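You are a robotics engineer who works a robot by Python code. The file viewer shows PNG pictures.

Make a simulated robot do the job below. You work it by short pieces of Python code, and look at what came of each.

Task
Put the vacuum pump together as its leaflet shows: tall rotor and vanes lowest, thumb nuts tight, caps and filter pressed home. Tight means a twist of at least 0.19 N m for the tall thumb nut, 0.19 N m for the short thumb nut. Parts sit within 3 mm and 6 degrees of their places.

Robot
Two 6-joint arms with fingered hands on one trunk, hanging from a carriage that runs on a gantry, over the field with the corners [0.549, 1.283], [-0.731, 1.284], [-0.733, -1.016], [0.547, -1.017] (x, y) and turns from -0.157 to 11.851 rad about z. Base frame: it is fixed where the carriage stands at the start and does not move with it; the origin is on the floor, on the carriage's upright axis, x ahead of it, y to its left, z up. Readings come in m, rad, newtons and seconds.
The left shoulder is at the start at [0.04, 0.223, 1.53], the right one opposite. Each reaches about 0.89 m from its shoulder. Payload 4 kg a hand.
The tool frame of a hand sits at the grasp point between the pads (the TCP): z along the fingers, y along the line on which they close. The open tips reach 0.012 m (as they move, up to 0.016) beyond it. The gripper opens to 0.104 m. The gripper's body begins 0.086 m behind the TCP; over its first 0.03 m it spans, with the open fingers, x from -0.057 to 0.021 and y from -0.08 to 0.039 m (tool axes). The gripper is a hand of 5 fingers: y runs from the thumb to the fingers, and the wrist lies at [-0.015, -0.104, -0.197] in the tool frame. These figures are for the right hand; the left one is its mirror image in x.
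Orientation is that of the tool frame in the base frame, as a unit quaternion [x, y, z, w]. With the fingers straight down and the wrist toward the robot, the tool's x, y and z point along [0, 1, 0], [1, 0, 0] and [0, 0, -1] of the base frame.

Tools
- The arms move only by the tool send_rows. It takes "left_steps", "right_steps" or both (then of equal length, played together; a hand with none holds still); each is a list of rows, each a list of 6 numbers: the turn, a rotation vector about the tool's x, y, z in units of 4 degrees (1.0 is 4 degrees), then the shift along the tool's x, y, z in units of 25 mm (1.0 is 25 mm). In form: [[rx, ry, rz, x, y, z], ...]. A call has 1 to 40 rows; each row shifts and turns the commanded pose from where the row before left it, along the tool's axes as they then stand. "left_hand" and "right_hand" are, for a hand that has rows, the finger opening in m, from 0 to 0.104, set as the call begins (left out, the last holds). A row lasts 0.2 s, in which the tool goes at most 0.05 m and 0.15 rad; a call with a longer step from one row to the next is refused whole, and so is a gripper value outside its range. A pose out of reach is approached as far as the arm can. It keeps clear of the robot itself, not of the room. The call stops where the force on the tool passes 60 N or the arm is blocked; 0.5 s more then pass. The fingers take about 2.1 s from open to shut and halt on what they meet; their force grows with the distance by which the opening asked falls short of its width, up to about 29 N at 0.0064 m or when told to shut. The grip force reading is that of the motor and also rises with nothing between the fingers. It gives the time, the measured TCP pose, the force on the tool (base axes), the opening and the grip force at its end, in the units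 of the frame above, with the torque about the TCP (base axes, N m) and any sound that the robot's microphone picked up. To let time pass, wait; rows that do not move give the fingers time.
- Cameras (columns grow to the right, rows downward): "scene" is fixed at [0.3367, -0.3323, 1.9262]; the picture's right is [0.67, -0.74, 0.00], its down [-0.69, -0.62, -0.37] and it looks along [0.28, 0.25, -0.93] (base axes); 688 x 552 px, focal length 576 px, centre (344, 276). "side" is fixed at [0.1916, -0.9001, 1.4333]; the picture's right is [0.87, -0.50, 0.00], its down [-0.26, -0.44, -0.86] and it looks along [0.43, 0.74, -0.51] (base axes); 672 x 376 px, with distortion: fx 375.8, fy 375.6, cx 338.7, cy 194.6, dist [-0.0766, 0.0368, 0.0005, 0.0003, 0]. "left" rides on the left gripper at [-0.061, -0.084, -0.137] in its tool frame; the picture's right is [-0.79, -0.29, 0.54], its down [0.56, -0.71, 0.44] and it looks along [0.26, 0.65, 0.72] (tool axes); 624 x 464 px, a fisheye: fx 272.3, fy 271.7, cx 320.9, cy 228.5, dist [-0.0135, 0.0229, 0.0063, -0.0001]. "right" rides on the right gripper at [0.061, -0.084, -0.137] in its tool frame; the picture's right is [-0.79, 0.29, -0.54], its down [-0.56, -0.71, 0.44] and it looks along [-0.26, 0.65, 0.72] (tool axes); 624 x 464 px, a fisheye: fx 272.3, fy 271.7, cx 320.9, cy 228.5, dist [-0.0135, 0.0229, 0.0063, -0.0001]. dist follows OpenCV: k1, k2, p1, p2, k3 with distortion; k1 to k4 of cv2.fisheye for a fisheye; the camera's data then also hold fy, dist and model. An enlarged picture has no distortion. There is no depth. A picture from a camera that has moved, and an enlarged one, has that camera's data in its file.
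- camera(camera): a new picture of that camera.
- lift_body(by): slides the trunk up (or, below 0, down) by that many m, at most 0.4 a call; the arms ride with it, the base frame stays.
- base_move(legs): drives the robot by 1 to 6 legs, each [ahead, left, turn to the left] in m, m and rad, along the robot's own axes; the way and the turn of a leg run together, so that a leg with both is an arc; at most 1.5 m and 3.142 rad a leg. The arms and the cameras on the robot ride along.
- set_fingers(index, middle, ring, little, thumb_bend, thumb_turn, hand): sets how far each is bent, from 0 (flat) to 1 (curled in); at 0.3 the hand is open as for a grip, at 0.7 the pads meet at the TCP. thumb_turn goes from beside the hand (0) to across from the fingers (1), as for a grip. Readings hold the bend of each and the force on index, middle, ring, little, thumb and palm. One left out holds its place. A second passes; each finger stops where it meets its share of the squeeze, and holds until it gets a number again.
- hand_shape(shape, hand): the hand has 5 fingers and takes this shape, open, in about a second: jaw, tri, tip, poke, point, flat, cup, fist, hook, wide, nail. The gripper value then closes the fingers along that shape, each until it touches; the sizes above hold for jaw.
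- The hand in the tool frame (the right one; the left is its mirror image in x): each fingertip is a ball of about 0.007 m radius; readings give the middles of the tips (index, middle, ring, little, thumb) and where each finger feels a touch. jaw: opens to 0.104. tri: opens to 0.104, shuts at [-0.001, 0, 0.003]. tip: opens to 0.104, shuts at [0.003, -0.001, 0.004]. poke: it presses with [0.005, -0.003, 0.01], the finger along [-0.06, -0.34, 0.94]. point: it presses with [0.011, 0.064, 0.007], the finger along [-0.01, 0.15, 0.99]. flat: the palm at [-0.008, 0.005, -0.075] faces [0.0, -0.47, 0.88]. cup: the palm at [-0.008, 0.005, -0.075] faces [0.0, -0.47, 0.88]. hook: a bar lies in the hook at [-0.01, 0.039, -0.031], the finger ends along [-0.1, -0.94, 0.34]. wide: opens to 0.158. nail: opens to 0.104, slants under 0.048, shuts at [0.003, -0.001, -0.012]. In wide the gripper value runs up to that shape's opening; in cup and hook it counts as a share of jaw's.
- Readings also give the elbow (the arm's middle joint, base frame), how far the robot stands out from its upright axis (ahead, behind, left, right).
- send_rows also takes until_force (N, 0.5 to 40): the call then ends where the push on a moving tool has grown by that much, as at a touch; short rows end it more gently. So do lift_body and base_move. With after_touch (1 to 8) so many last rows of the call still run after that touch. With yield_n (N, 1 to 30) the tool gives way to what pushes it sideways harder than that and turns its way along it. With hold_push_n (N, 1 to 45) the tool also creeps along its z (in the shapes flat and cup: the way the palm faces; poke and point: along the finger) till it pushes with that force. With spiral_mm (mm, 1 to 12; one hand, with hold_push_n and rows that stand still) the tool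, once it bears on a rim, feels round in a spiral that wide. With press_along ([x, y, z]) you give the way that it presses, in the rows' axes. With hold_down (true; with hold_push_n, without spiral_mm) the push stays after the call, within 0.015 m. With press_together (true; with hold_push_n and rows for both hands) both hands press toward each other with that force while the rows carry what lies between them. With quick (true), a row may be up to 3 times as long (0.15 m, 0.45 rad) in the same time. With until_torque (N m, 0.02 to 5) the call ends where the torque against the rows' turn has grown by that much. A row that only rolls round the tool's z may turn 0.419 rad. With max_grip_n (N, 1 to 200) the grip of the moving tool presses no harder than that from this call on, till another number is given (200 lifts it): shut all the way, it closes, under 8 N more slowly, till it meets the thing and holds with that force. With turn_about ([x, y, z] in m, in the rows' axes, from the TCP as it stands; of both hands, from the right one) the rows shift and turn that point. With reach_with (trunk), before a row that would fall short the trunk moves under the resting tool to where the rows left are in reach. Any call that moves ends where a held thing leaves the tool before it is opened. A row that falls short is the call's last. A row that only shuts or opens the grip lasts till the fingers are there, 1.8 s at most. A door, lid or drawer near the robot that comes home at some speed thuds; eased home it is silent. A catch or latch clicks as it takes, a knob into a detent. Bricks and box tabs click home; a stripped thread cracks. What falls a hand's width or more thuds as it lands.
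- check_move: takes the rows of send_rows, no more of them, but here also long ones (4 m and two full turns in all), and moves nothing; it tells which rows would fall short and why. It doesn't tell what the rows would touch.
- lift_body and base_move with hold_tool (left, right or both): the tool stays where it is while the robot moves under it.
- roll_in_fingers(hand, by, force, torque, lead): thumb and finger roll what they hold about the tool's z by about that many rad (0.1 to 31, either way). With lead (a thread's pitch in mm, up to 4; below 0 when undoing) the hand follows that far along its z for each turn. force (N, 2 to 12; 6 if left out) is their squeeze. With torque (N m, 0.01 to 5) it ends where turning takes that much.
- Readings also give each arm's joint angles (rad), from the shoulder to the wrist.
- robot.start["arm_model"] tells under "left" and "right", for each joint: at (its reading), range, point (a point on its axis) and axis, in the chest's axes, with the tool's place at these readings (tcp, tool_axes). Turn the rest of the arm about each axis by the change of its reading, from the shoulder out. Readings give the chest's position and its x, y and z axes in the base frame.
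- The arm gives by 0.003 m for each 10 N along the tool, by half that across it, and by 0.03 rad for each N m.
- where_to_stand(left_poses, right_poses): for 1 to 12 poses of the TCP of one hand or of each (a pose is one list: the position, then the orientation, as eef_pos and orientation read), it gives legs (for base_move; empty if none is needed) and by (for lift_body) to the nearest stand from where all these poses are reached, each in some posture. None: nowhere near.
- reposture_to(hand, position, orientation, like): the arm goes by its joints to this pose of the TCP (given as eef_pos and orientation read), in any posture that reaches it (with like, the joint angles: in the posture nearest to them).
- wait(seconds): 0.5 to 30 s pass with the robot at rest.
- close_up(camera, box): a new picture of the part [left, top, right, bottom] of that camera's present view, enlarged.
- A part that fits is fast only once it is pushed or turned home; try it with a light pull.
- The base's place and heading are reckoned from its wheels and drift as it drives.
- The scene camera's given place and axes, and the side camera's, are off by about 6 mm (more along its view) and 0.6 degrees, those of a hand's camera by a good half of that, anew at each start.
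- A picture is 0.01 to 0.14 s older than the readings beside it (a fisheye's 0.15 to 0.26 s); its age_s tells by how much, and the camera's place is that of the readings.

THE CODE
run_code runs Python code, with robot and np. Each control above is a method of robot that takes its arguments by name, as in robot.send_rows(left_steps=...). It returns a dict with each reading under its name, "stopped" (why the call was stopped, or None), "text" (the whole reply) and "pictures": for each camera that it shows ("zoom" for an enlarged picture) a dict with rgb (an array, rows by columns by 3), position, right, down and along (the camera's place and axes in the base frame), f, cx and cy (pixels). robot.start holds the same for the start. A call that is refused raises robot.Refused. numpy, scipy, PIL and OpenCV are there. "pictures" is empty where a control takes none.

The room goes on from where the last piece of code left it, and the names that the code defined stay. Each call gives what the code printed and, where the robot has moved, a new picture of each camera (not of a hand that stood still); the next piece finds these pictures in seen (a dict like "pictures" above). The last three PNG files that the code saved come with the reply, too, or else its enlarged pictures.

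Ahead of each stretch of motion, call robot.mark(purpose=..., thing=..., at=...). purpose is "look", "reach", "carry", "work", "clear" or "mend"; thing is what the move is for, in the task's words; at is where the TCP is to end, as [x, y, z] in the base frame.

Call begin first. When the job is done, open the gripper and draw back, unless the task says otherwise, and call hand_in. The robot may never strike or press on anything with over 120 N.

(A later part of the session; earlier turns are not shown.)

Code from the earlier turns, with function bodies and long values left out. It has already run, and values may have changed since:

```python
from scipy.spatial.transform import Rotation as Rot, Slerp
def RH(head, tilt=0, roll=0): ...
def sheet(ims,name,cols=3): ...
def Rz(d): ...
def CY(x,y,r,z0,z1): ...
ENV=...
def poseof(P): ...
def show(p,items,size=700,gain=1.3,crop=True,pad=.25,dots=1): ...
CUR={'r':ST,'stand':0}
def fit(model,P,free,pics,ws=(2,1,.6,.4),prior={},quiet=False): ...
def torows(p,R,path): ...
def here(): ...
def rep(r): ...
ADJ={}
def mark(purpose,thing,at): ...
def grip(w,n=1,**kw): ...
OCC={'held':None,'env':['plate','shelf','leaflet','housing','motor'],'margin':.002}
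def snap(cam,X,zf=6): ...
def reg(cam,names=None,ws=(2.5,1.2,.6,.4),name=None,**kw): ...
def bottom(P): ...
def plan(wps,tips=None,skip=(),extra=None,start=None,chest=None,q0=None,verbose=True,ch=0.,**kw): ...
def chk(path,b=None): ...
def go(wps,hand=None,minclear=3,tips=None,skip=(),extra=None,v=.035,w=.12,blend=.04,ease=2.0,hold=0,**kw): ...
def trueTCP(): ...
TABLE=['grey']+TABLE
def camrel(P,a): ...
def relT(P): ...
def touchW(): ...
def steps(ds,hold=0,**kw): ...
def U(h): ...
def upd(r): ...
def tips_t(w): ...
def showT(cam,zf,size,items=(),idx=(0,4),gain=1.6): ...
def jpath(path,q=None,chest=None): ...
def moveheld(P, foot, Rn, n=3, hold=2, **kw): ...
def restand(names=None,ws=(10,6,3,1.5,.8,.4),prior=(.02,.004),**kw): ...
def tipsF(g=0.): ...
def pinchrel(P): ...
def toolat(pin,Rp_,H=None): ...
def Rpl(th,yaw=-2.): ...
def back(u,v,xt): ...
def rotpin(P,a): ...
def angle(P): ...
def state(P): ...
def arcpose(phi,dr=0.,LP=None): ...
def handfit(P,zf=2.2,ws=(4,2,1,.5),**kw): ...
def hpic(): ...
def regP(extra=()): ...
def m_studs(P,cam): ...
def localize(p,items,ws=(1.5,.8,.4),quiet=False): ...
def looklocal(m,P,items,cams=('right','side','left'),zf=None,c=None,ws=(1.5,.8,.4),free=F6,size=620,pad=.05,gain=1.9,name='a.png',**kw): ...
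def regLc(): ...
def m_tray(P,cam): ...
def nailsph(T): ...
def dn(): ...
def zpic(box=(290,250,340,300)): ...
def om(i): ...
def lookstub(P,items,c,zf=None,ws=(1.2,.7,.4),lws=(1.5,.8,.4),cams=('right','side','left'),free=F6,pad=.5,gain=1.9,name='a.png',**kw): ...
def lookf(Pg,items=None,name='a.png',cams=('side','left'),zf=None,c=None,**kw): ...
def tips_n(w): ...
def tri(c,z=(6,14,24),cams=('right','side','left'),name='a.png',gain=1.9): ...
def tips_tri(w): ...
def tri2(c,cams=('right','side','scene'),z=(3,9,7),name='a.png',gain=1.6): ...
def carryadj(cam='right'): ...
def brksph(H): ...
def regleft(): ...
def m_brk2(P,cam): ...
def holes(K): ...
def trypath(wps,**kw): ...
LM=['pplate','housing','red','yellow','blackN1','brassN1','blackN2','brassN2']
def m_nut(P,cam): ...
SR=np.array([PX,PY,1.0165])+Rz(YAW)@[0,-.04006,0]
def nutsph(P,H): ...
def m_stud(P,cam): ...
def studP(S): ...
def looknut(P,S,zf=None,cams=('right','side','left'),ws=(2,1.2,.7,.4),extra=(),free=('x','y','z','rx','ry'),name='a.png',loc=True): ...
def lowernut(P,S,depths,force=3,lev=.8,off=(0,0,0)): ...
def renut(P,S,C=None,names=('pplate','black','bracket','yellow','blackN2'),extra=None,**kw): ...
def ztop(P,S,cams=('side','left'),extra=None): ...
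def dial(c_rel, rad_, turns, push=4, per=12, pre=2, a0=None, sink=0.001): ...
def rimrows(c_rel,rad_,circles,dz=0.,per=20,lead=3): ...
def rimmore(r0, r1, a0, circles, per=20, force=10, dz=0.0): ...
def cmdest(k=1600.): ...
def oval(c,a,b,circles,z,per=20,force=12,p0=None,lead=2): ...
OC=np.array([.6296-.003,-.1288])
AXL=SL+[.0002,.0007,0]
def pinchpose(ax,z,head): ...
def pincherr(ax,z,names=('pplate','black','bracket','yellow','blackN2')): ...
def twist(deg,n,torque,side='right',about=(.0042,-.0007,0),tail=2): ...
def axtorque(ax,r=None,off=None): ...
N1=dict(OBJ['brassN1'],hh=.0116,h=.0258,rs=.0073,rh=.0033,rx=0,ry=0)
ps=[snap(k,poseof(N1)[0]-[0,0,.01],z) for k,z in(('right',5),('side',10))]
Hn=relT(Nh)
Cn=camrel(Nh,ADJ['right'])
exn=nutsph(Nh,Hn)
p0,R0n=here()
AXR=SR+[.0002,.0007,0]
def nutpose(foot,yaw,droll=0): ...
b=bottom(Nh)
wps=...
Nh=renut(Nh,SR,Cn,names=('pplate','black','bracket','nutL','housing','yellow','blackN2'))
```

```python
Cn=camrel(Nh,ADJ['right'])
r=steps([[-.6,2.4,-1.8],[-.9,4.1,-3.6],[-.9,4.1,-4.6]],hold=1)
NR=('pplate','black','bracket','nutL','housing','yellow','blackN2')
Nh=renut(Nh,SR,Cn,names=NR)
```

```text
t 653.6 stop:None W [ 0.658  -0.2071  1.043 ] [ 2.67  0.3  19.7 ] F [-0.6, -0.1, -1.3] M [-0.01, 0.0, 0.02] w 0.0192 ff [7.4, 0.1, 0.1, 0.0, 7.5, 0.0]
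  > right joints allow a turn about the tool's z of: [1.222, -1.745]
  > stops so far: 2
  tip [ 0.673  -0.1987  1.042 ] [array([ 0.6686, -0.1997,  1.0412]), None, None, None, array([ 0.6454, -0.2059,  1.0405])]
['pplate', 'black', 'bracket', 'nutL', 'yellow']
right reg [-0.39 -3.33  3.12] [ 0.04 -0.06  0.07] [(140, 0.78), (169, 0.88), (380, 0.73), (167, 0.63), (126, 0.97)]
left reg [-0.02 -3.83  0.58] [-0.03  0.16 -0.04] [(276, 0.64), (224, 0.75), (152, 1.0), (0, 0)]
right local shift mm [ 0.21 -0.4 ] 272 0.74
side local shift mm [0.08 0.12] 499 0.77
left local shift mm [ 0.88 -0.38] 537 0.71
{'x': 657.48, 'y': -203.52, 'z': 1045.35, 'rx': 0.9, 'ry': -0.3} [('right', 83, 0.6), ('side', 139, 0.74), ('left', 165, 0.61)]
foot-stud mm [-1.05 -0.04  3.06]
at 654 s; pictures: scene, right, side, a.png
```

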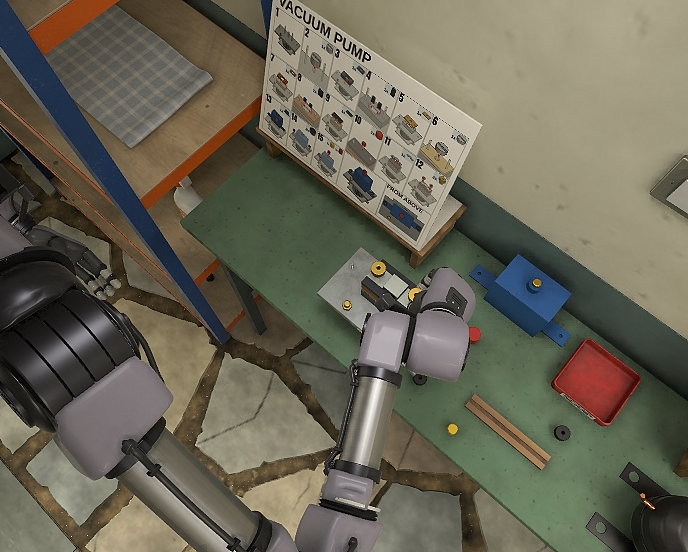

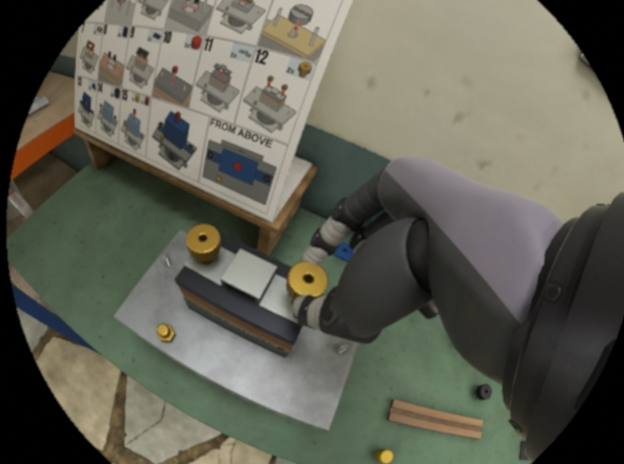

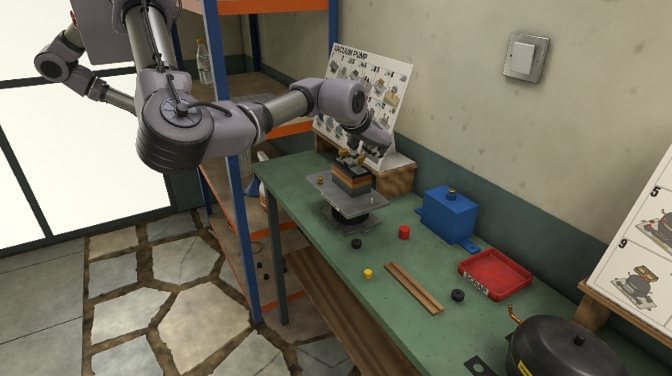

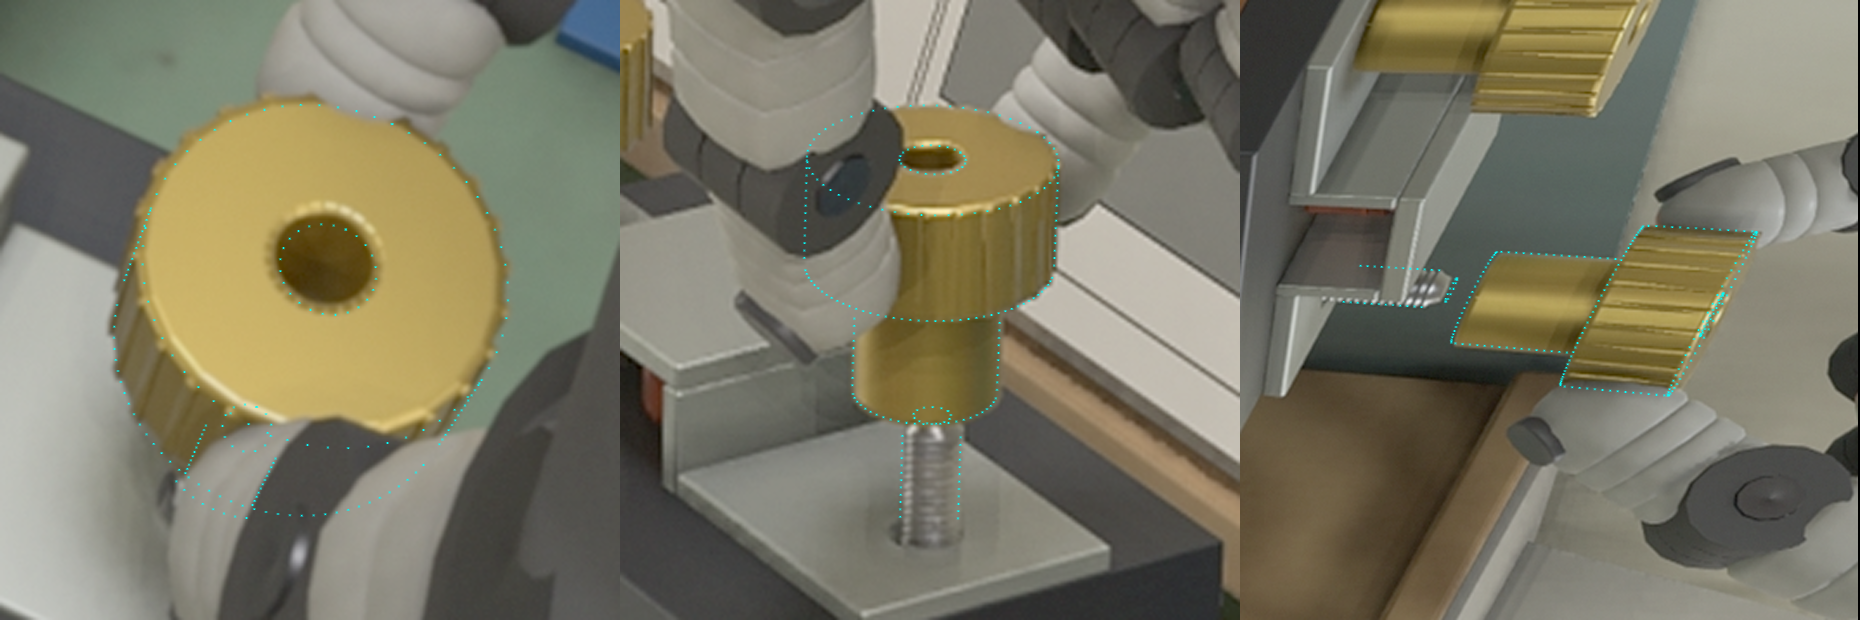

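```python
Cn=camrel(Nh,ADJ['right']);pa=here()[0]
r=steps([[.7,.1,-1.0],[1.1,.2,-2.2]]+[[1.1,.2,-z] for z in(3.4,4.8,6.5,8.5,10.5,12,13.3,14.6,16)],hold=1,until_force=3);print((here()[0]-pa)*1000)
Nh=renut(Nh,SR,Cn,names=NR)
```

```text
t 656.0 stop:stopped in row 9 (right hand): the force on the tool changed by as much as was asked; the commanded pose now lies on the row's line, as far along as the tool got W [ 0.6605 -0.2068  1.0329] [ 2.67  0.29 19.54] F [1.2, -1.8, -1.1] M [-0.02, 0.03, -0.01] w 0.0157 ff [7.0, 0.1, 0.0, 0.1, 7.1, 0.0]
  > right joints allow a turn about the tool's z of: [1.396, -1.745]
  > stops so far: 2
  > stopped in row 9 (right hand): the force on the tool changed by as much as was asked; the commanded pose now lies on the row's line, as far along as the tool got
  tip [ 0.6755 -0.1984  1.0319] [array([ 0.6709, -0.1988,  1.0307]), None, None, None, array([ 0.6481, -0.2051,  1.029 ])]
[  2.4999   0.3005 -10.1   ]
['pplate', 'black', 'bracket', 'nutL', 'yellow']
right reg [-1.02 -1.14  1.52] [ 0.01 -0.01 -0.03] [(143, 0.73), (169, 0.89), (368, 0.72), (168, 0.67), (126, 0.99)]
left reg [ 0.09 -3.37  0.5 ] [-0.02  0.16 -0.05] [(274, 0.63), (225, 0.73), (152, 1.0), (0, 0)]
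right local shift mm [ 0.24 -0.39] 250 0.77
side local shift mm [-0.06  0.19] 454 0.74
left local shift mm [ 1.05 -0.35] 543 0.58
{'x': 659.39, 'y': -202.4, 'z': 1032.52, 'rx': 0.28, 'ry': -0.7} [('right', 88, 0.56), ('side', 140, 0.71), ('left', 146, 0.59)]
foot-stud mm [ 1.04  0.8  -9.78]
at 656 s; pictures: scene, right, side, a.png
```

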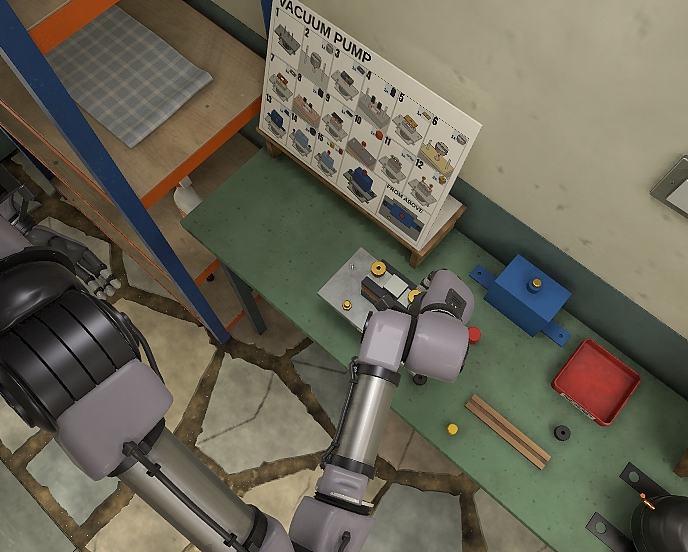

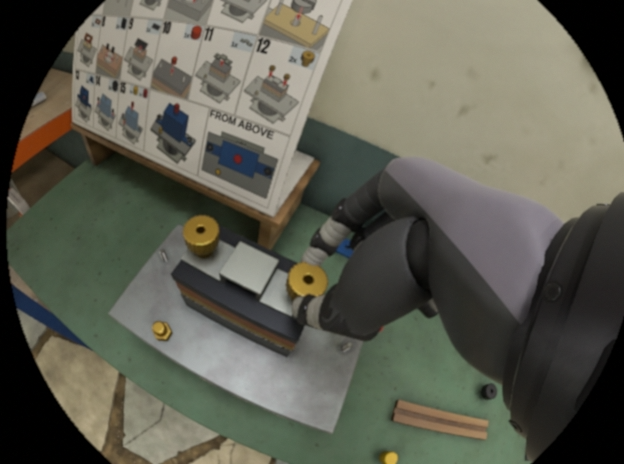

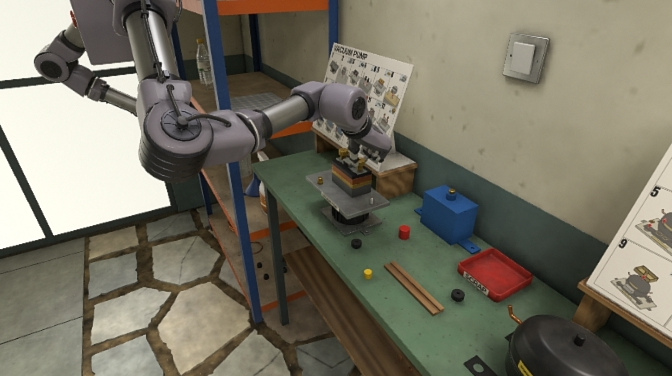

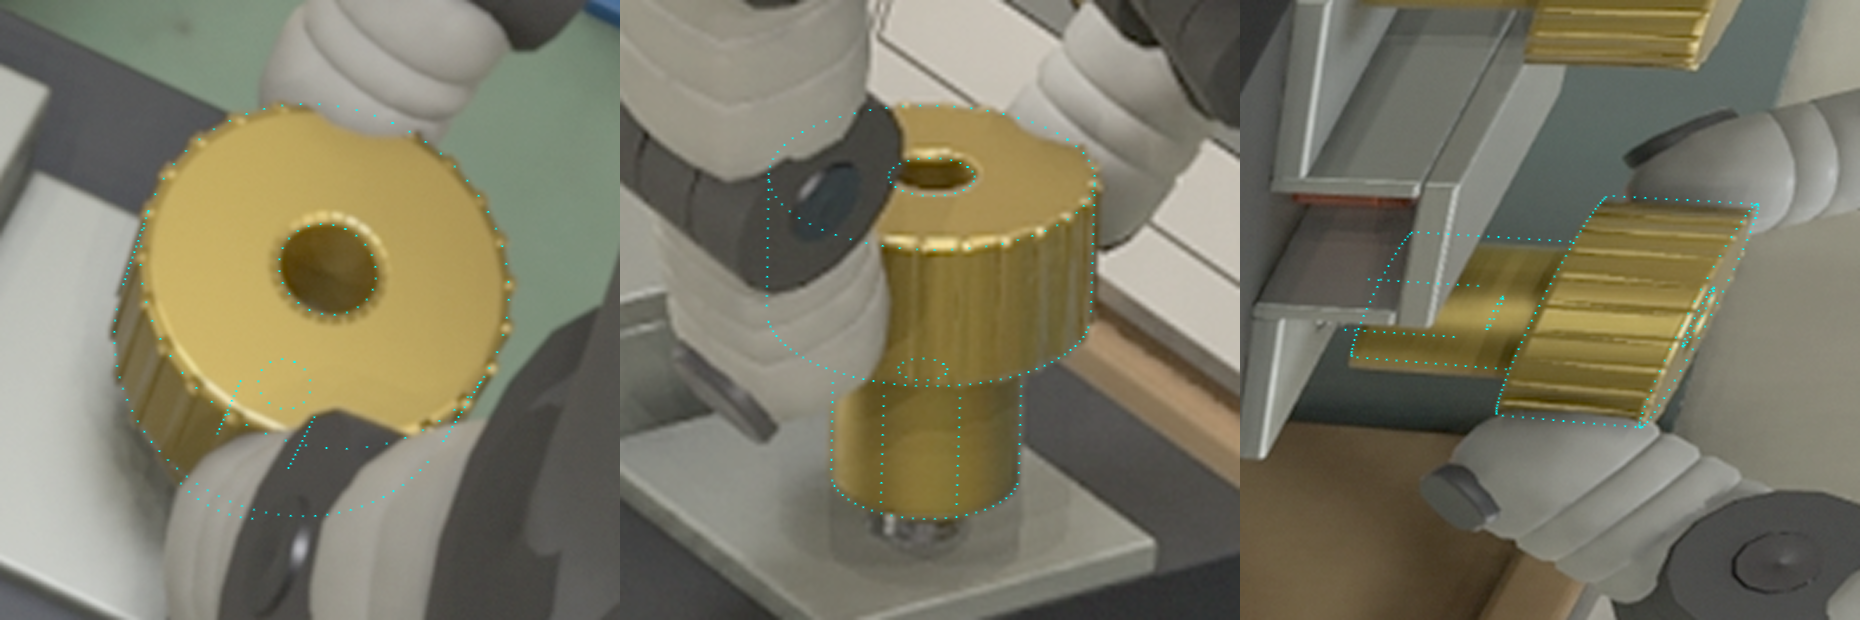

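```python
AXR=SR+[.0003,.0006,0];ENV['nutR']=CY(AXR[0],AXR[1],.0127,1.0205,1.0326)
OCR=OC+(AXR-AXL)[:2];R1=RH(-3,8,0);p0,R0n=here();p1=np.r_[OCR+[.025,0],1.029]
path=plan([(p1,R1)],tips=tips_t(.0445),v=.01,w=.1);print(chk(path))
mark('work','tall thumb nut',p1)
r=grip(.0445,1,max_grip_n=200)
r=upd(robot.send_rows(right_steps=torows(*here(),path)));rep(r);print((here()[0]-p1)*1000,r['right_fingertips'][0])
OCC['held']=None;reg('right',list(NR),prior=(.006,.004));pt,Rt=trueTCP();print('true-here',(pt-here()[0])*1000)
ball=Rt@np.array(CUR['r']['right_fingertips'][0])+pt;print('ball',(ball-[AXR[0],AXR[1],1.0325])*1000)
regleft();Nz=ztop(dict(Nh,x=AXR[0],y=AXR[1],rx=0,ry=0),SR)
sheet([showT('right',4,620,[(m_nut,Nz)],idx=(0,)),showT('side',10,620,[(m_nut,Nz)],idx=(0,))],'a.png')
```

```text
6 rows ikerr 0.0000 margins [0.85 0.97 0.29 1.98 0.9  2.47] |j6|>0.91 qend [-0.29  0.57  2.23  0.25 -1.11  0.44] 
   [(1.8, 'nutR', 'i', 0.9), (15.5, 'studR', 'i', 0.9), (17.0, 'stack', 't', 0.9), (20.5, 'bracket', 'i', 0.9), (35.1, 'stub', 'i', 0.9), (60.4, 'nutL', 'i', 0.0)]
every row is in reach
t 657.5 stop:None W [ 0.6608 -0.2049  1.0318] [ 2.75  0.31 19.72] F [-1.1, -0.1, 0.7] M [-0.01, -0.01, -0.02] w 0.0429 ff [0.0, 0.0, 0.0, 0.1, 0.0, 0.0]
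  > right joints allow a turn about the tool's z of: [1.396, -1.745]
  > stops so far: 2
  tips [[0.0085, 0.0295, 0.0041], [-0.0092, -0.0041, -0.0475], [-0.0264, -0.0065, -0.0564], [-0.0422, -0.0092, -0.0628], [-0.0003, -0.0305, 0.0036]] grip 0.1 bend [0.53, 0.93, 0.95, 0.96, 0.55, 1.0]
t 659.2 stop:None W [ 0.6502 -0.2092  1.0309] [-2.91  7.95 -0.12] F [0.0, -0.4, 0.9] M [-0.04, 0.03, 0.0] w 0.043 ff [0.0, 0.0, 0.0, 0.0, 0.0, 0.1]
  > right joints allow a turn about the tool's z of: [1.745, -2.094]
  > stops so far: 2
[-1.2988 -0.1701  1.9   ] [0.0085, 0.0295, 0.0041]
['pplate', 'black', 'bracket', 'nutL', 'yellow', 'blackN2']
right reg [-0.75 -0.06  0.96] [-0.    0.07  0.01] [(166, 0.57), (180, 0.63), (472, 0.63), (167, 0.6), (126, 0.98), (158, 0.66)]
true-here [-0.9555 -0.9916 -1.1237]
ball [20.4657 -0.7357 -2.7572]
left reg [-0.13 -3.42  0.66] [ 0.01  0.13 -0.04] [(273, 0.66), (225, 0.76), (152, 0.99), (0, 0)]
top z mm [1032.56, 1032.47]
at 659 s; pictures: scene, right, side, a.png
```

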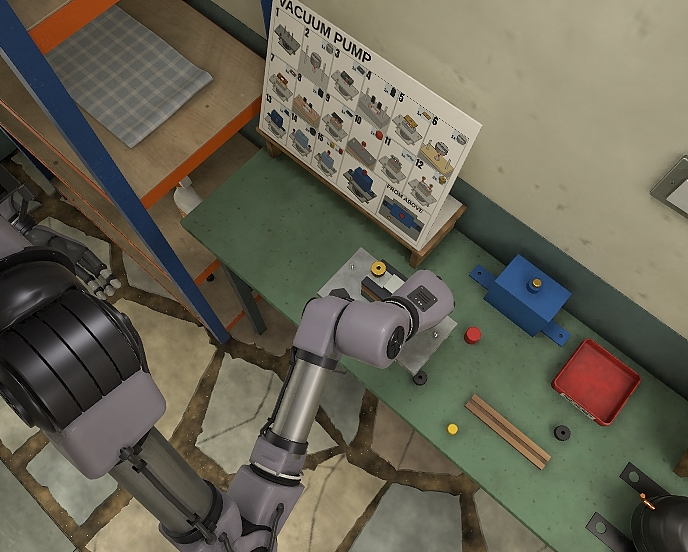

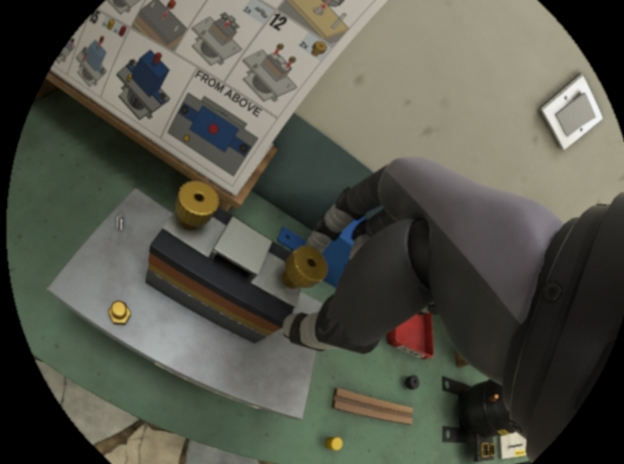

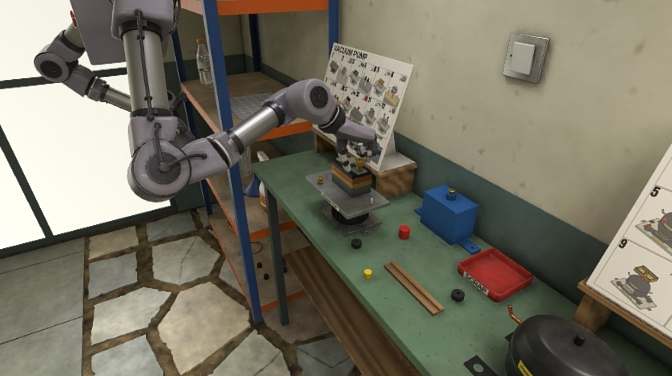

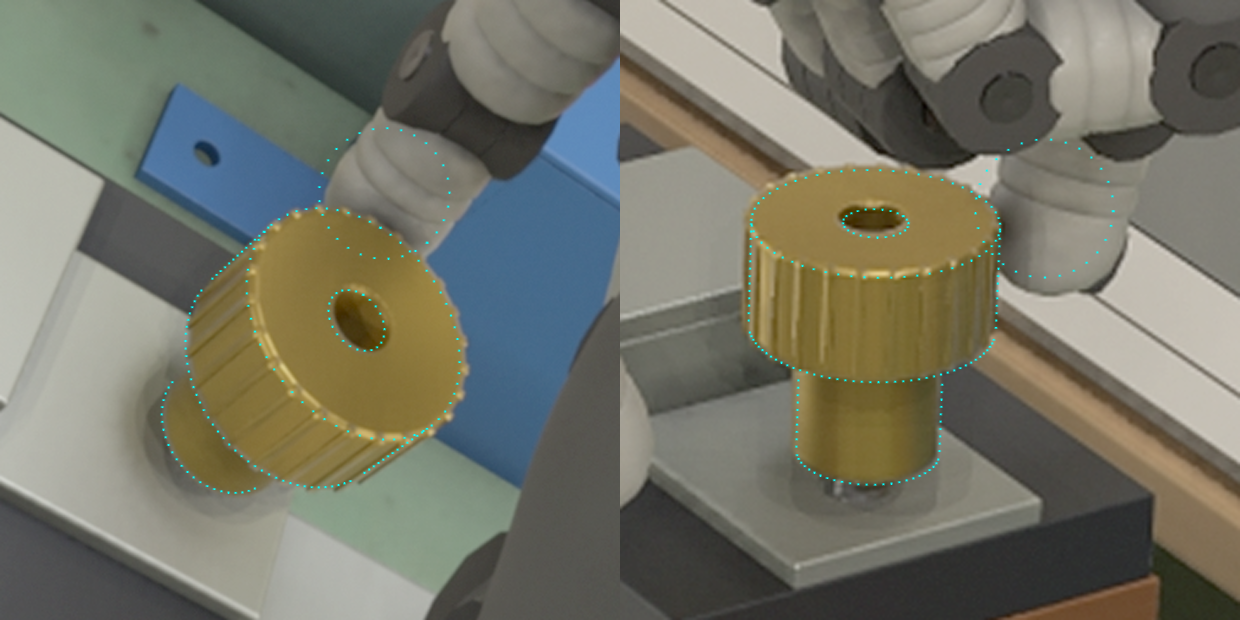

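```python
OV=dict(p=p1.copy())
def oval2(c,a,b,circles,z,per=20,force=14,lead=2,hand='right'):
    # as oval, keeping book of the commanded point
    R0n=here()[1];p0=OV['p'];d=(p0[:2]-c)/[a,b];a0=np.arctan2(d[1],d[0]);s0=np.hypot(*d);n=int(round(circles*per));pts=[]
    for k in range(1,n+1):
        t=a0-2*np.pi*k/per;s=s0+(1-s0)*min(1,k/lead);pts.append((np.r_[c+[s*a*np.cos(t),s*b*np.sin(t)],p0[2]+(z-p0[2])*k/n],R0n))
    r=upd(robot.send_rows(right_steps=torows(p0,R0n,pts),until_force=force));rep(r)
    OV['p']=pts[-1][0] if not r.get('stopped') else np.r_[cmdest()[:2],z]
    print('vs last row',(here()[0]-pts[-1][0])*1000,'rel centre',(here()[0][:2]-c)*1000,touchW() if r.get('right_touch') else None);return r
r=oval2(OCR+[0,.0005],.0150,.0140,2,1.0272)
regleft();Nz=ztop(dict(Nz,z=Nz['z']-.001,x=AXR[0]),SR)
```

```text
t 667.9 stop:None W [ 0.6427 -0.2086  1.0274] [-2.75  8.11  0.03] F [3.7, 1.3, 1.0] M [0.03, 0.02, 0.0] w 0.0505 ff [3.8, 0.1, 0.0, 0.1, 0.0, 0.0]
  > right joints allow a turn about the tool's z of: [1.745, -2.094]
  > stops so far: 2
vs last row [1.2046 0.2285 0.2   ] rel centre [16.2011 -0.0714] [array([ 0.6714, -0.2029,  1.0274]), None, None, None, None]
left reg [-1.04 -3.44  0.89] [ 0.09  0.15 -0.12] [(276, 0.64), (226, 0.75), (151, 1.0), (0, 0)]
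top z mm [1031.13, 1031.19]
at 668 s; pictures: scene, right, side, 2560_zoom.png, 2561_zoom.png, 2562_zoom.png
```

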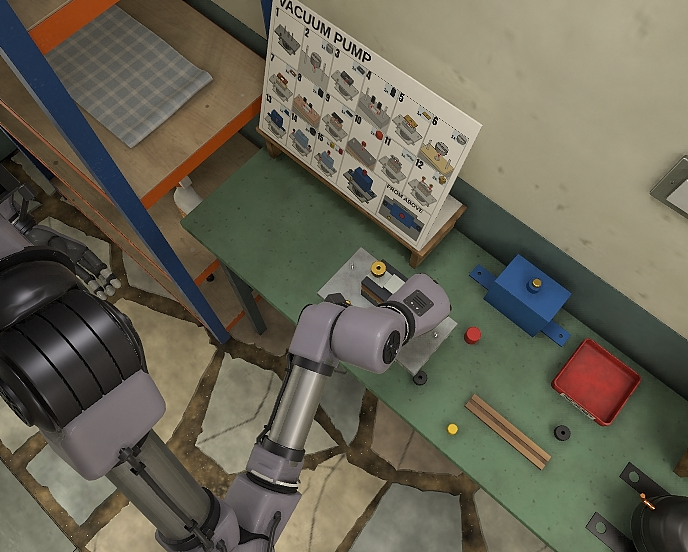

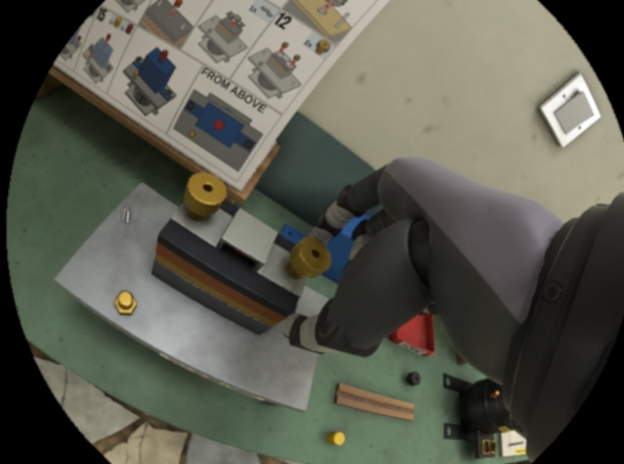

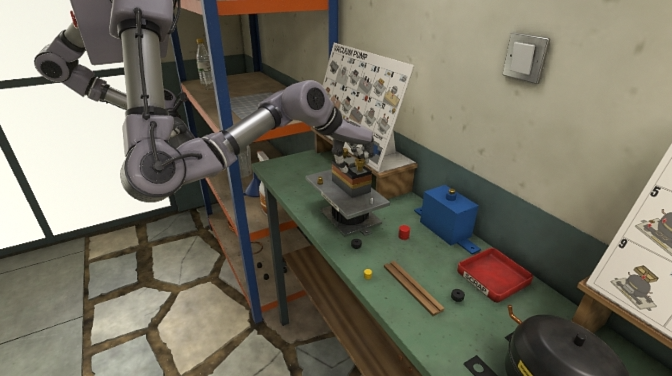

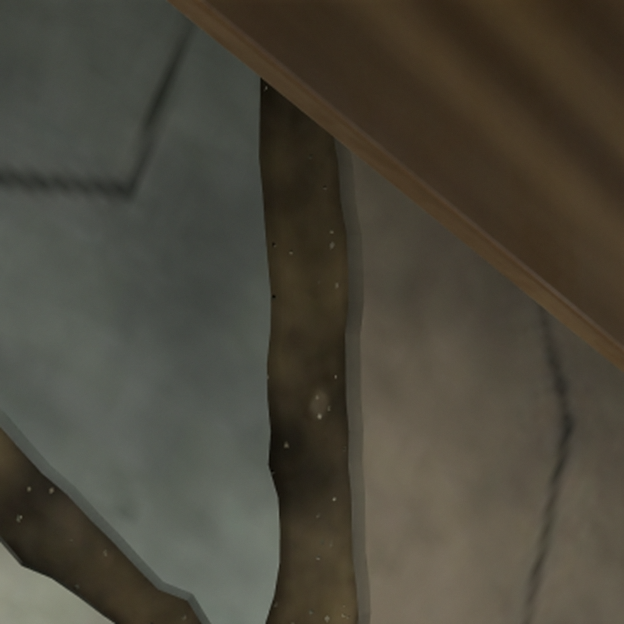

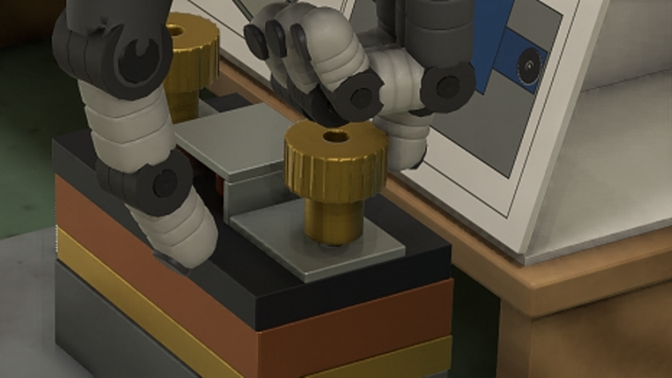

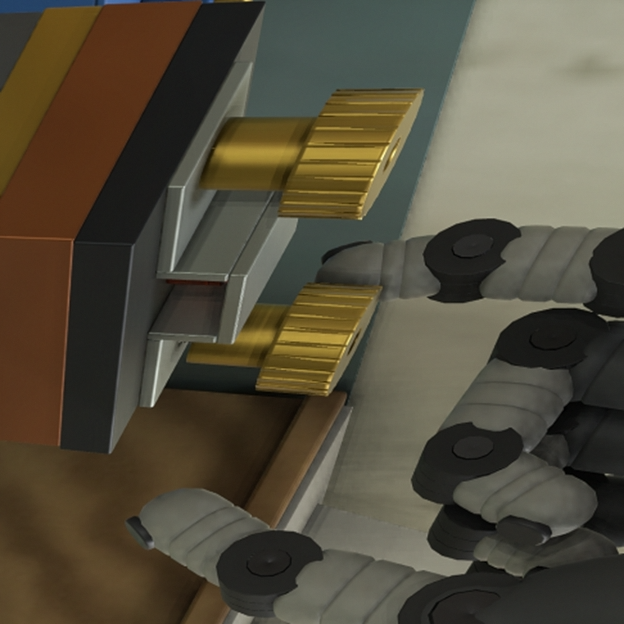

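```python
r=oval2(OCR+[0,.0005],.0147,.0138,2,1.0261)
if not r.get('stopped'):
    r=oval2(OCR+[0,.0005],.0147,.0138,1.5,1.0253,force=13)
regleft();Nz=ztop(dict(Nz,z=Nz['z']-.002,x=AXR[0]),SR)
tri(SR+[0,0,.006],z=(4,14,20),gain=1.6)
```

```text
t 676.4 stop:None W [ 0.6419 -0.2096  1.0281] [-2.75  8.03 -0.05] F [5.0, 1.0, -0.6] M [-0.06, 0.05, 0.03] w 0.0508 ff [4.6, 0.0, 0.0, 0.0, 0.0, 0.0]
  > right joints allow a turn about the tool's z of: [1.745, -2.094]
  > stops so far: 2
vs last row [ 0.7046 -0.7777  2.    ] rel centre [15.4013 -1.0716] [array([ 0.6701, -0.203 ,  1.0282]), None, None, None, None]
t 682.9 stop:None W [ 0.6106 -0.2085  1.0262] [-3.08  8.03 -0.03] F [-2.4, -1.4, 1.2] M [0.02, -0.06, -0.04] w 0.0438 ff [3.2, 0.0, 0.0, 0.0, 0.1, 0.0]
  > right joints allow a turn about the tool's z of: [1.745, -0.873]
  > stops so far: 2
vs last row [-1.2022 -0.2713  0.9   ] rel centre [-15.8989   0.0226] [array([ 0.6469, -0.2001,  1.0308]), None, None, None, None]
left reg [ 0.06 -3.87  1.4 ] [ 0.07  0.1  -0.15] [(276, 0.65), (224, 0.76), (152, 0.99), (0, 0)]
top z mm [1028.45, 1028.63]
at 683 s; pictures: scene, right, side, a.png
```

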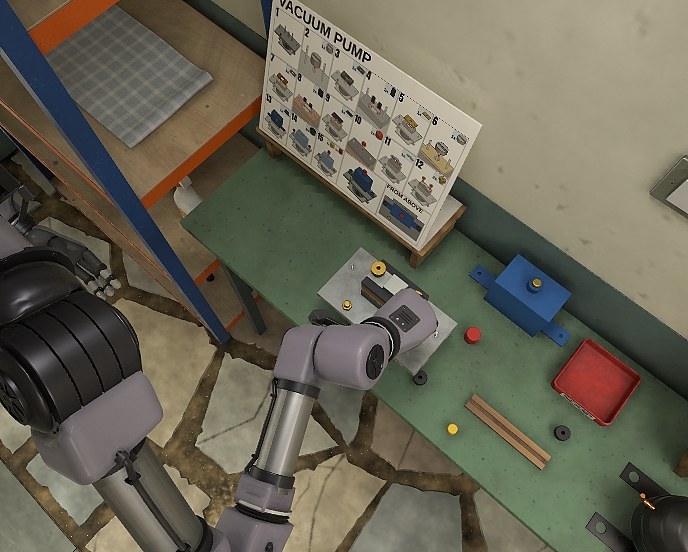

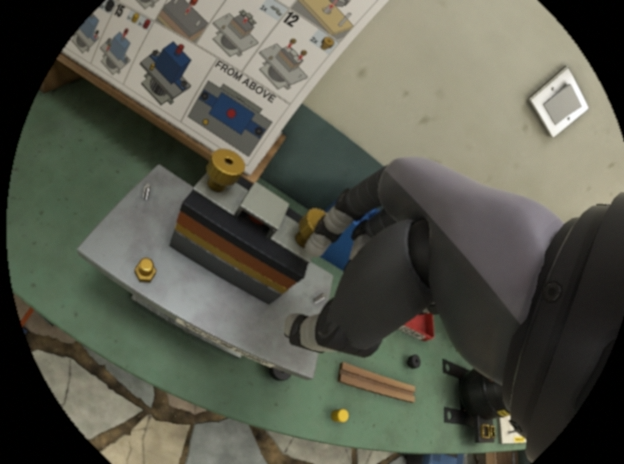

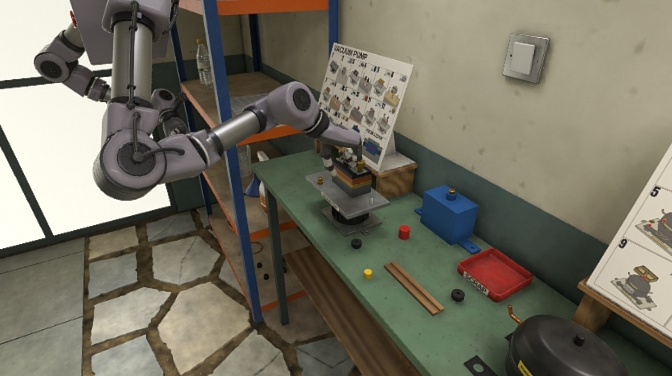

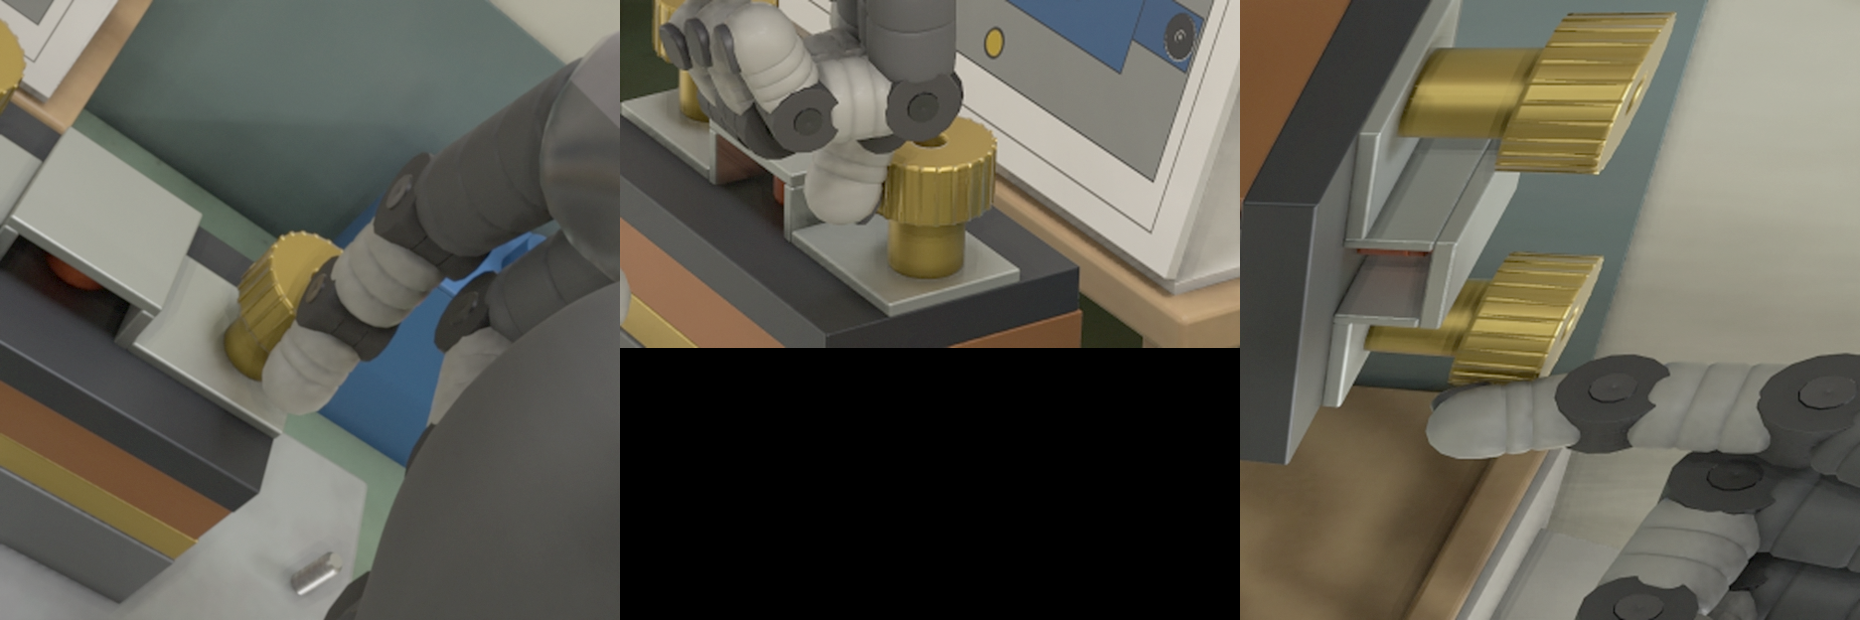

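```python
r=oval2(OCR+[0,.0005],.0147,.0138,.45,1.0253,force=13)
regleft();Nz=ztop(dict(Nz,x=AXR[0]),SR)
ENV['nutR']=CY(AXR[0],AXR[1],.0127,1.0168,1.0288)
pc=OV['p'];R0n=here()[1];print((pc[:2]-OCR)*1000)
p1,R1=pinchpose(AXR,1.0257,25);print((p1[:2]-OCR)*1000)
```

```text
t 685.1 stop:stopped in row 8 (right hand): the force on the tool changed by as much as was asked; the commanded pose now lies on the row's line, as far along as the tool got W [ 0.6263 -0.1916  1.0257] [-2.14  7.94  0.47] F [-8.4, 4.7, 1.8] M [-0.03, -0.11, 0.17] w 0.0466 ff [8.4, 0.0, 0.0, 0.0, 0.0, 0.0]
  > right joints allow a turn about the tool's z of: [1.745, -2.094]
  > stops so far: 2
  > stopped in row 8 (right hand): the force on the tool changed by as much as was asked; the commanded pose now lies on the row's line, as far along as the tool got
vs last row [-14.2761  12.9416   0.4   ] rel centre [-0.202  16.9255] [array([ 0.6618, -0.1886,  1.0307]), None, None, None, None]
left reg [ 0.47 -2.46  0.75] [-0.02  0.18 -0.1 ] [(277, 0.65), (225, 0.68), (153, 0.99), (0, 0)]
top z mm [1028.36, 1028.65]
[ 5.048 14.488]
[35.9663  3.3392]
at 685 s; pictures: scene, right, side, 2580_zoom.png, 2581_zoom.png, 2582_zoom.png
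```

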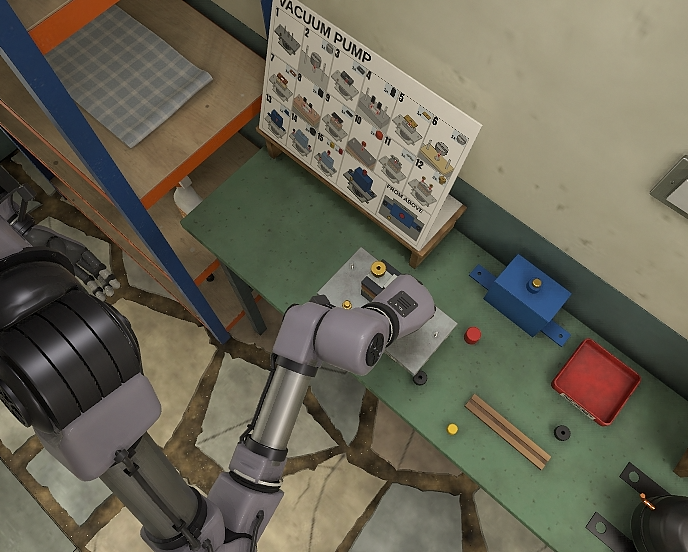

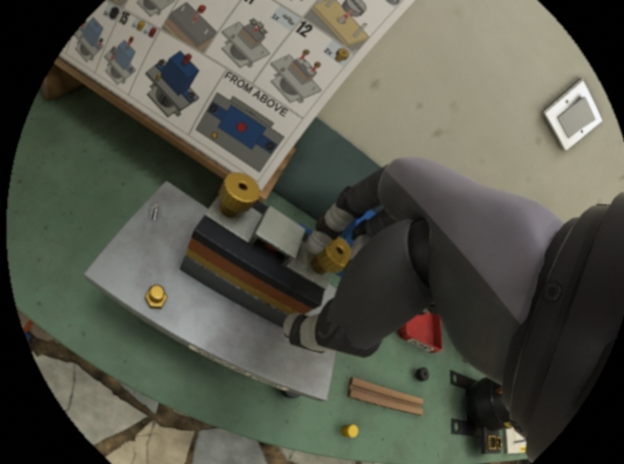

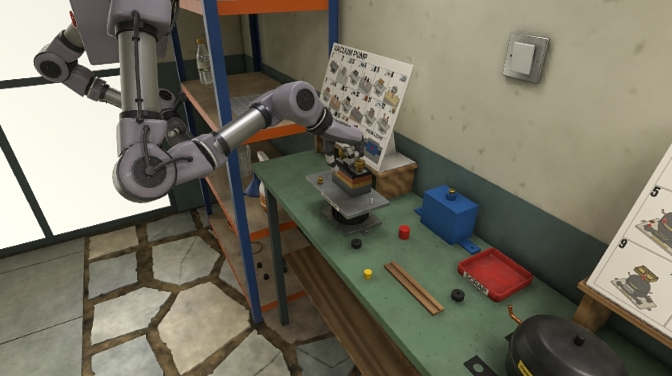

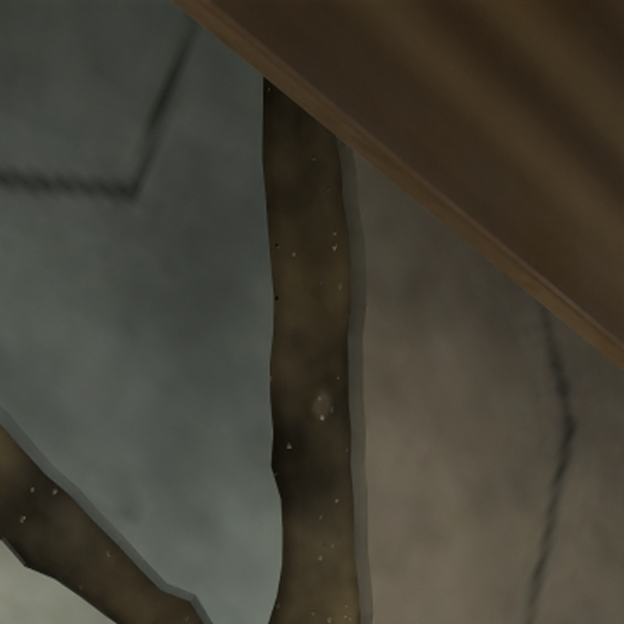

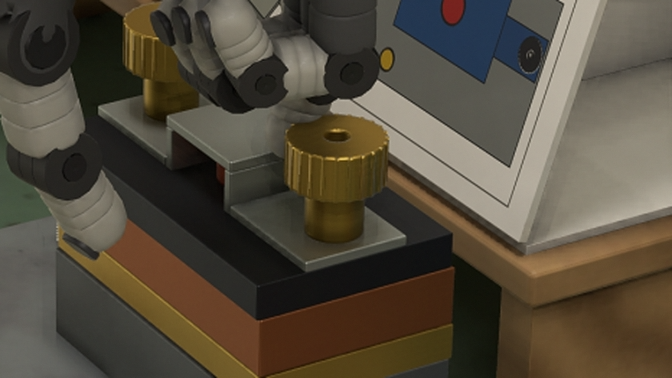

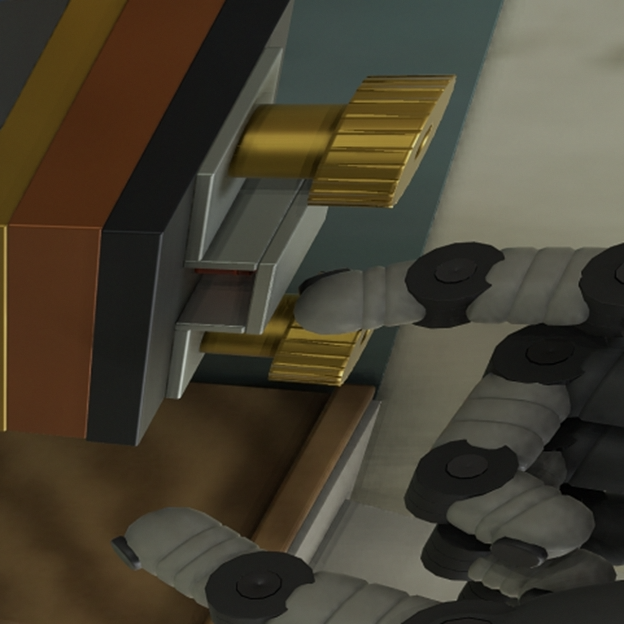

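```python
p1,R1=pinchpose(AXR,1.0257,22)
wps=[(pc+[-.004,.009,.005],R0n),(pc+[.007,.011,.007],RH(5,6,0)),(p1+[-.007,.005,.002],RH(18,2,0)),(p1,R1)]
path=plan(wps,start=(pc,R0n),tips=tips_t(.047),v=.012,w=.1,blend=.008)
r=upd(robot.send_rows(right_steps=torows(pc,R0n,path)+[[0.]*6]));rep(r);print((here()[0]-p1)*1000)
e=pincherr(AXR,1.0257,NR)
NRt=dict(Nh,x=AXR[0],y=AXR[1],z=1.0286,rx=0,ry=0)
sheet([showT('right',4,620,[(m_nut,NRt)]),showT('side',10,620,[(m_nut,NRt)])],'a.png')
```

```text
8 rows ikerr 0.0000 margins [0.79 0.91 0.21 2.1  0.83 2.57] |j6|>1.11 qend [-0.16  0.76  2.14  0.77 -1.18  0.02] 
   [(-2.2, 'nutR', 'i', 0.0), (6.9, 'bracket', 'i', 0.0), (11.2, 'studR', 'i', 0.0), (15.5, 'stub', 'i', 0.15), (19.2, 'stack', 'i', 0.92), (33.0, 'nutL', 'i', 0.23)]
t 687.1 stop:None W [ 0.6606 -0.2049  1.0307] [21.2  -0.31 -0.35] F [0.6, 1.2, 0.3] M [0.01, 0.01, 0.02] w 0.0468 ff [0.1, 0.0, 0.0, 0.0, 0.0, 0.1]
  > right joints allow a turn about the tool's z of: [2.094, -1.396]
  > stops so far: 2
[-1.6789  0.914   1.2   ]
['pplate', 'black', 'bracket', 'nutL', 'housing', 'blackN2']
right reg [-0.9  -0.99  0.74] [ 0.15 -0.02  0.1 ] [(161, 0.65), (191, 0.87), (443, 0.74), (163, 0.7), (270, 0.87), (157, 0.59)]
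to go mm [ 1.65 -1.76 -0.79] true-here [-1.11  0.54 -0.7 ] [21.3  -0.24 -0.22]
at 687 s; pictures: scene, right, side, a.png
```

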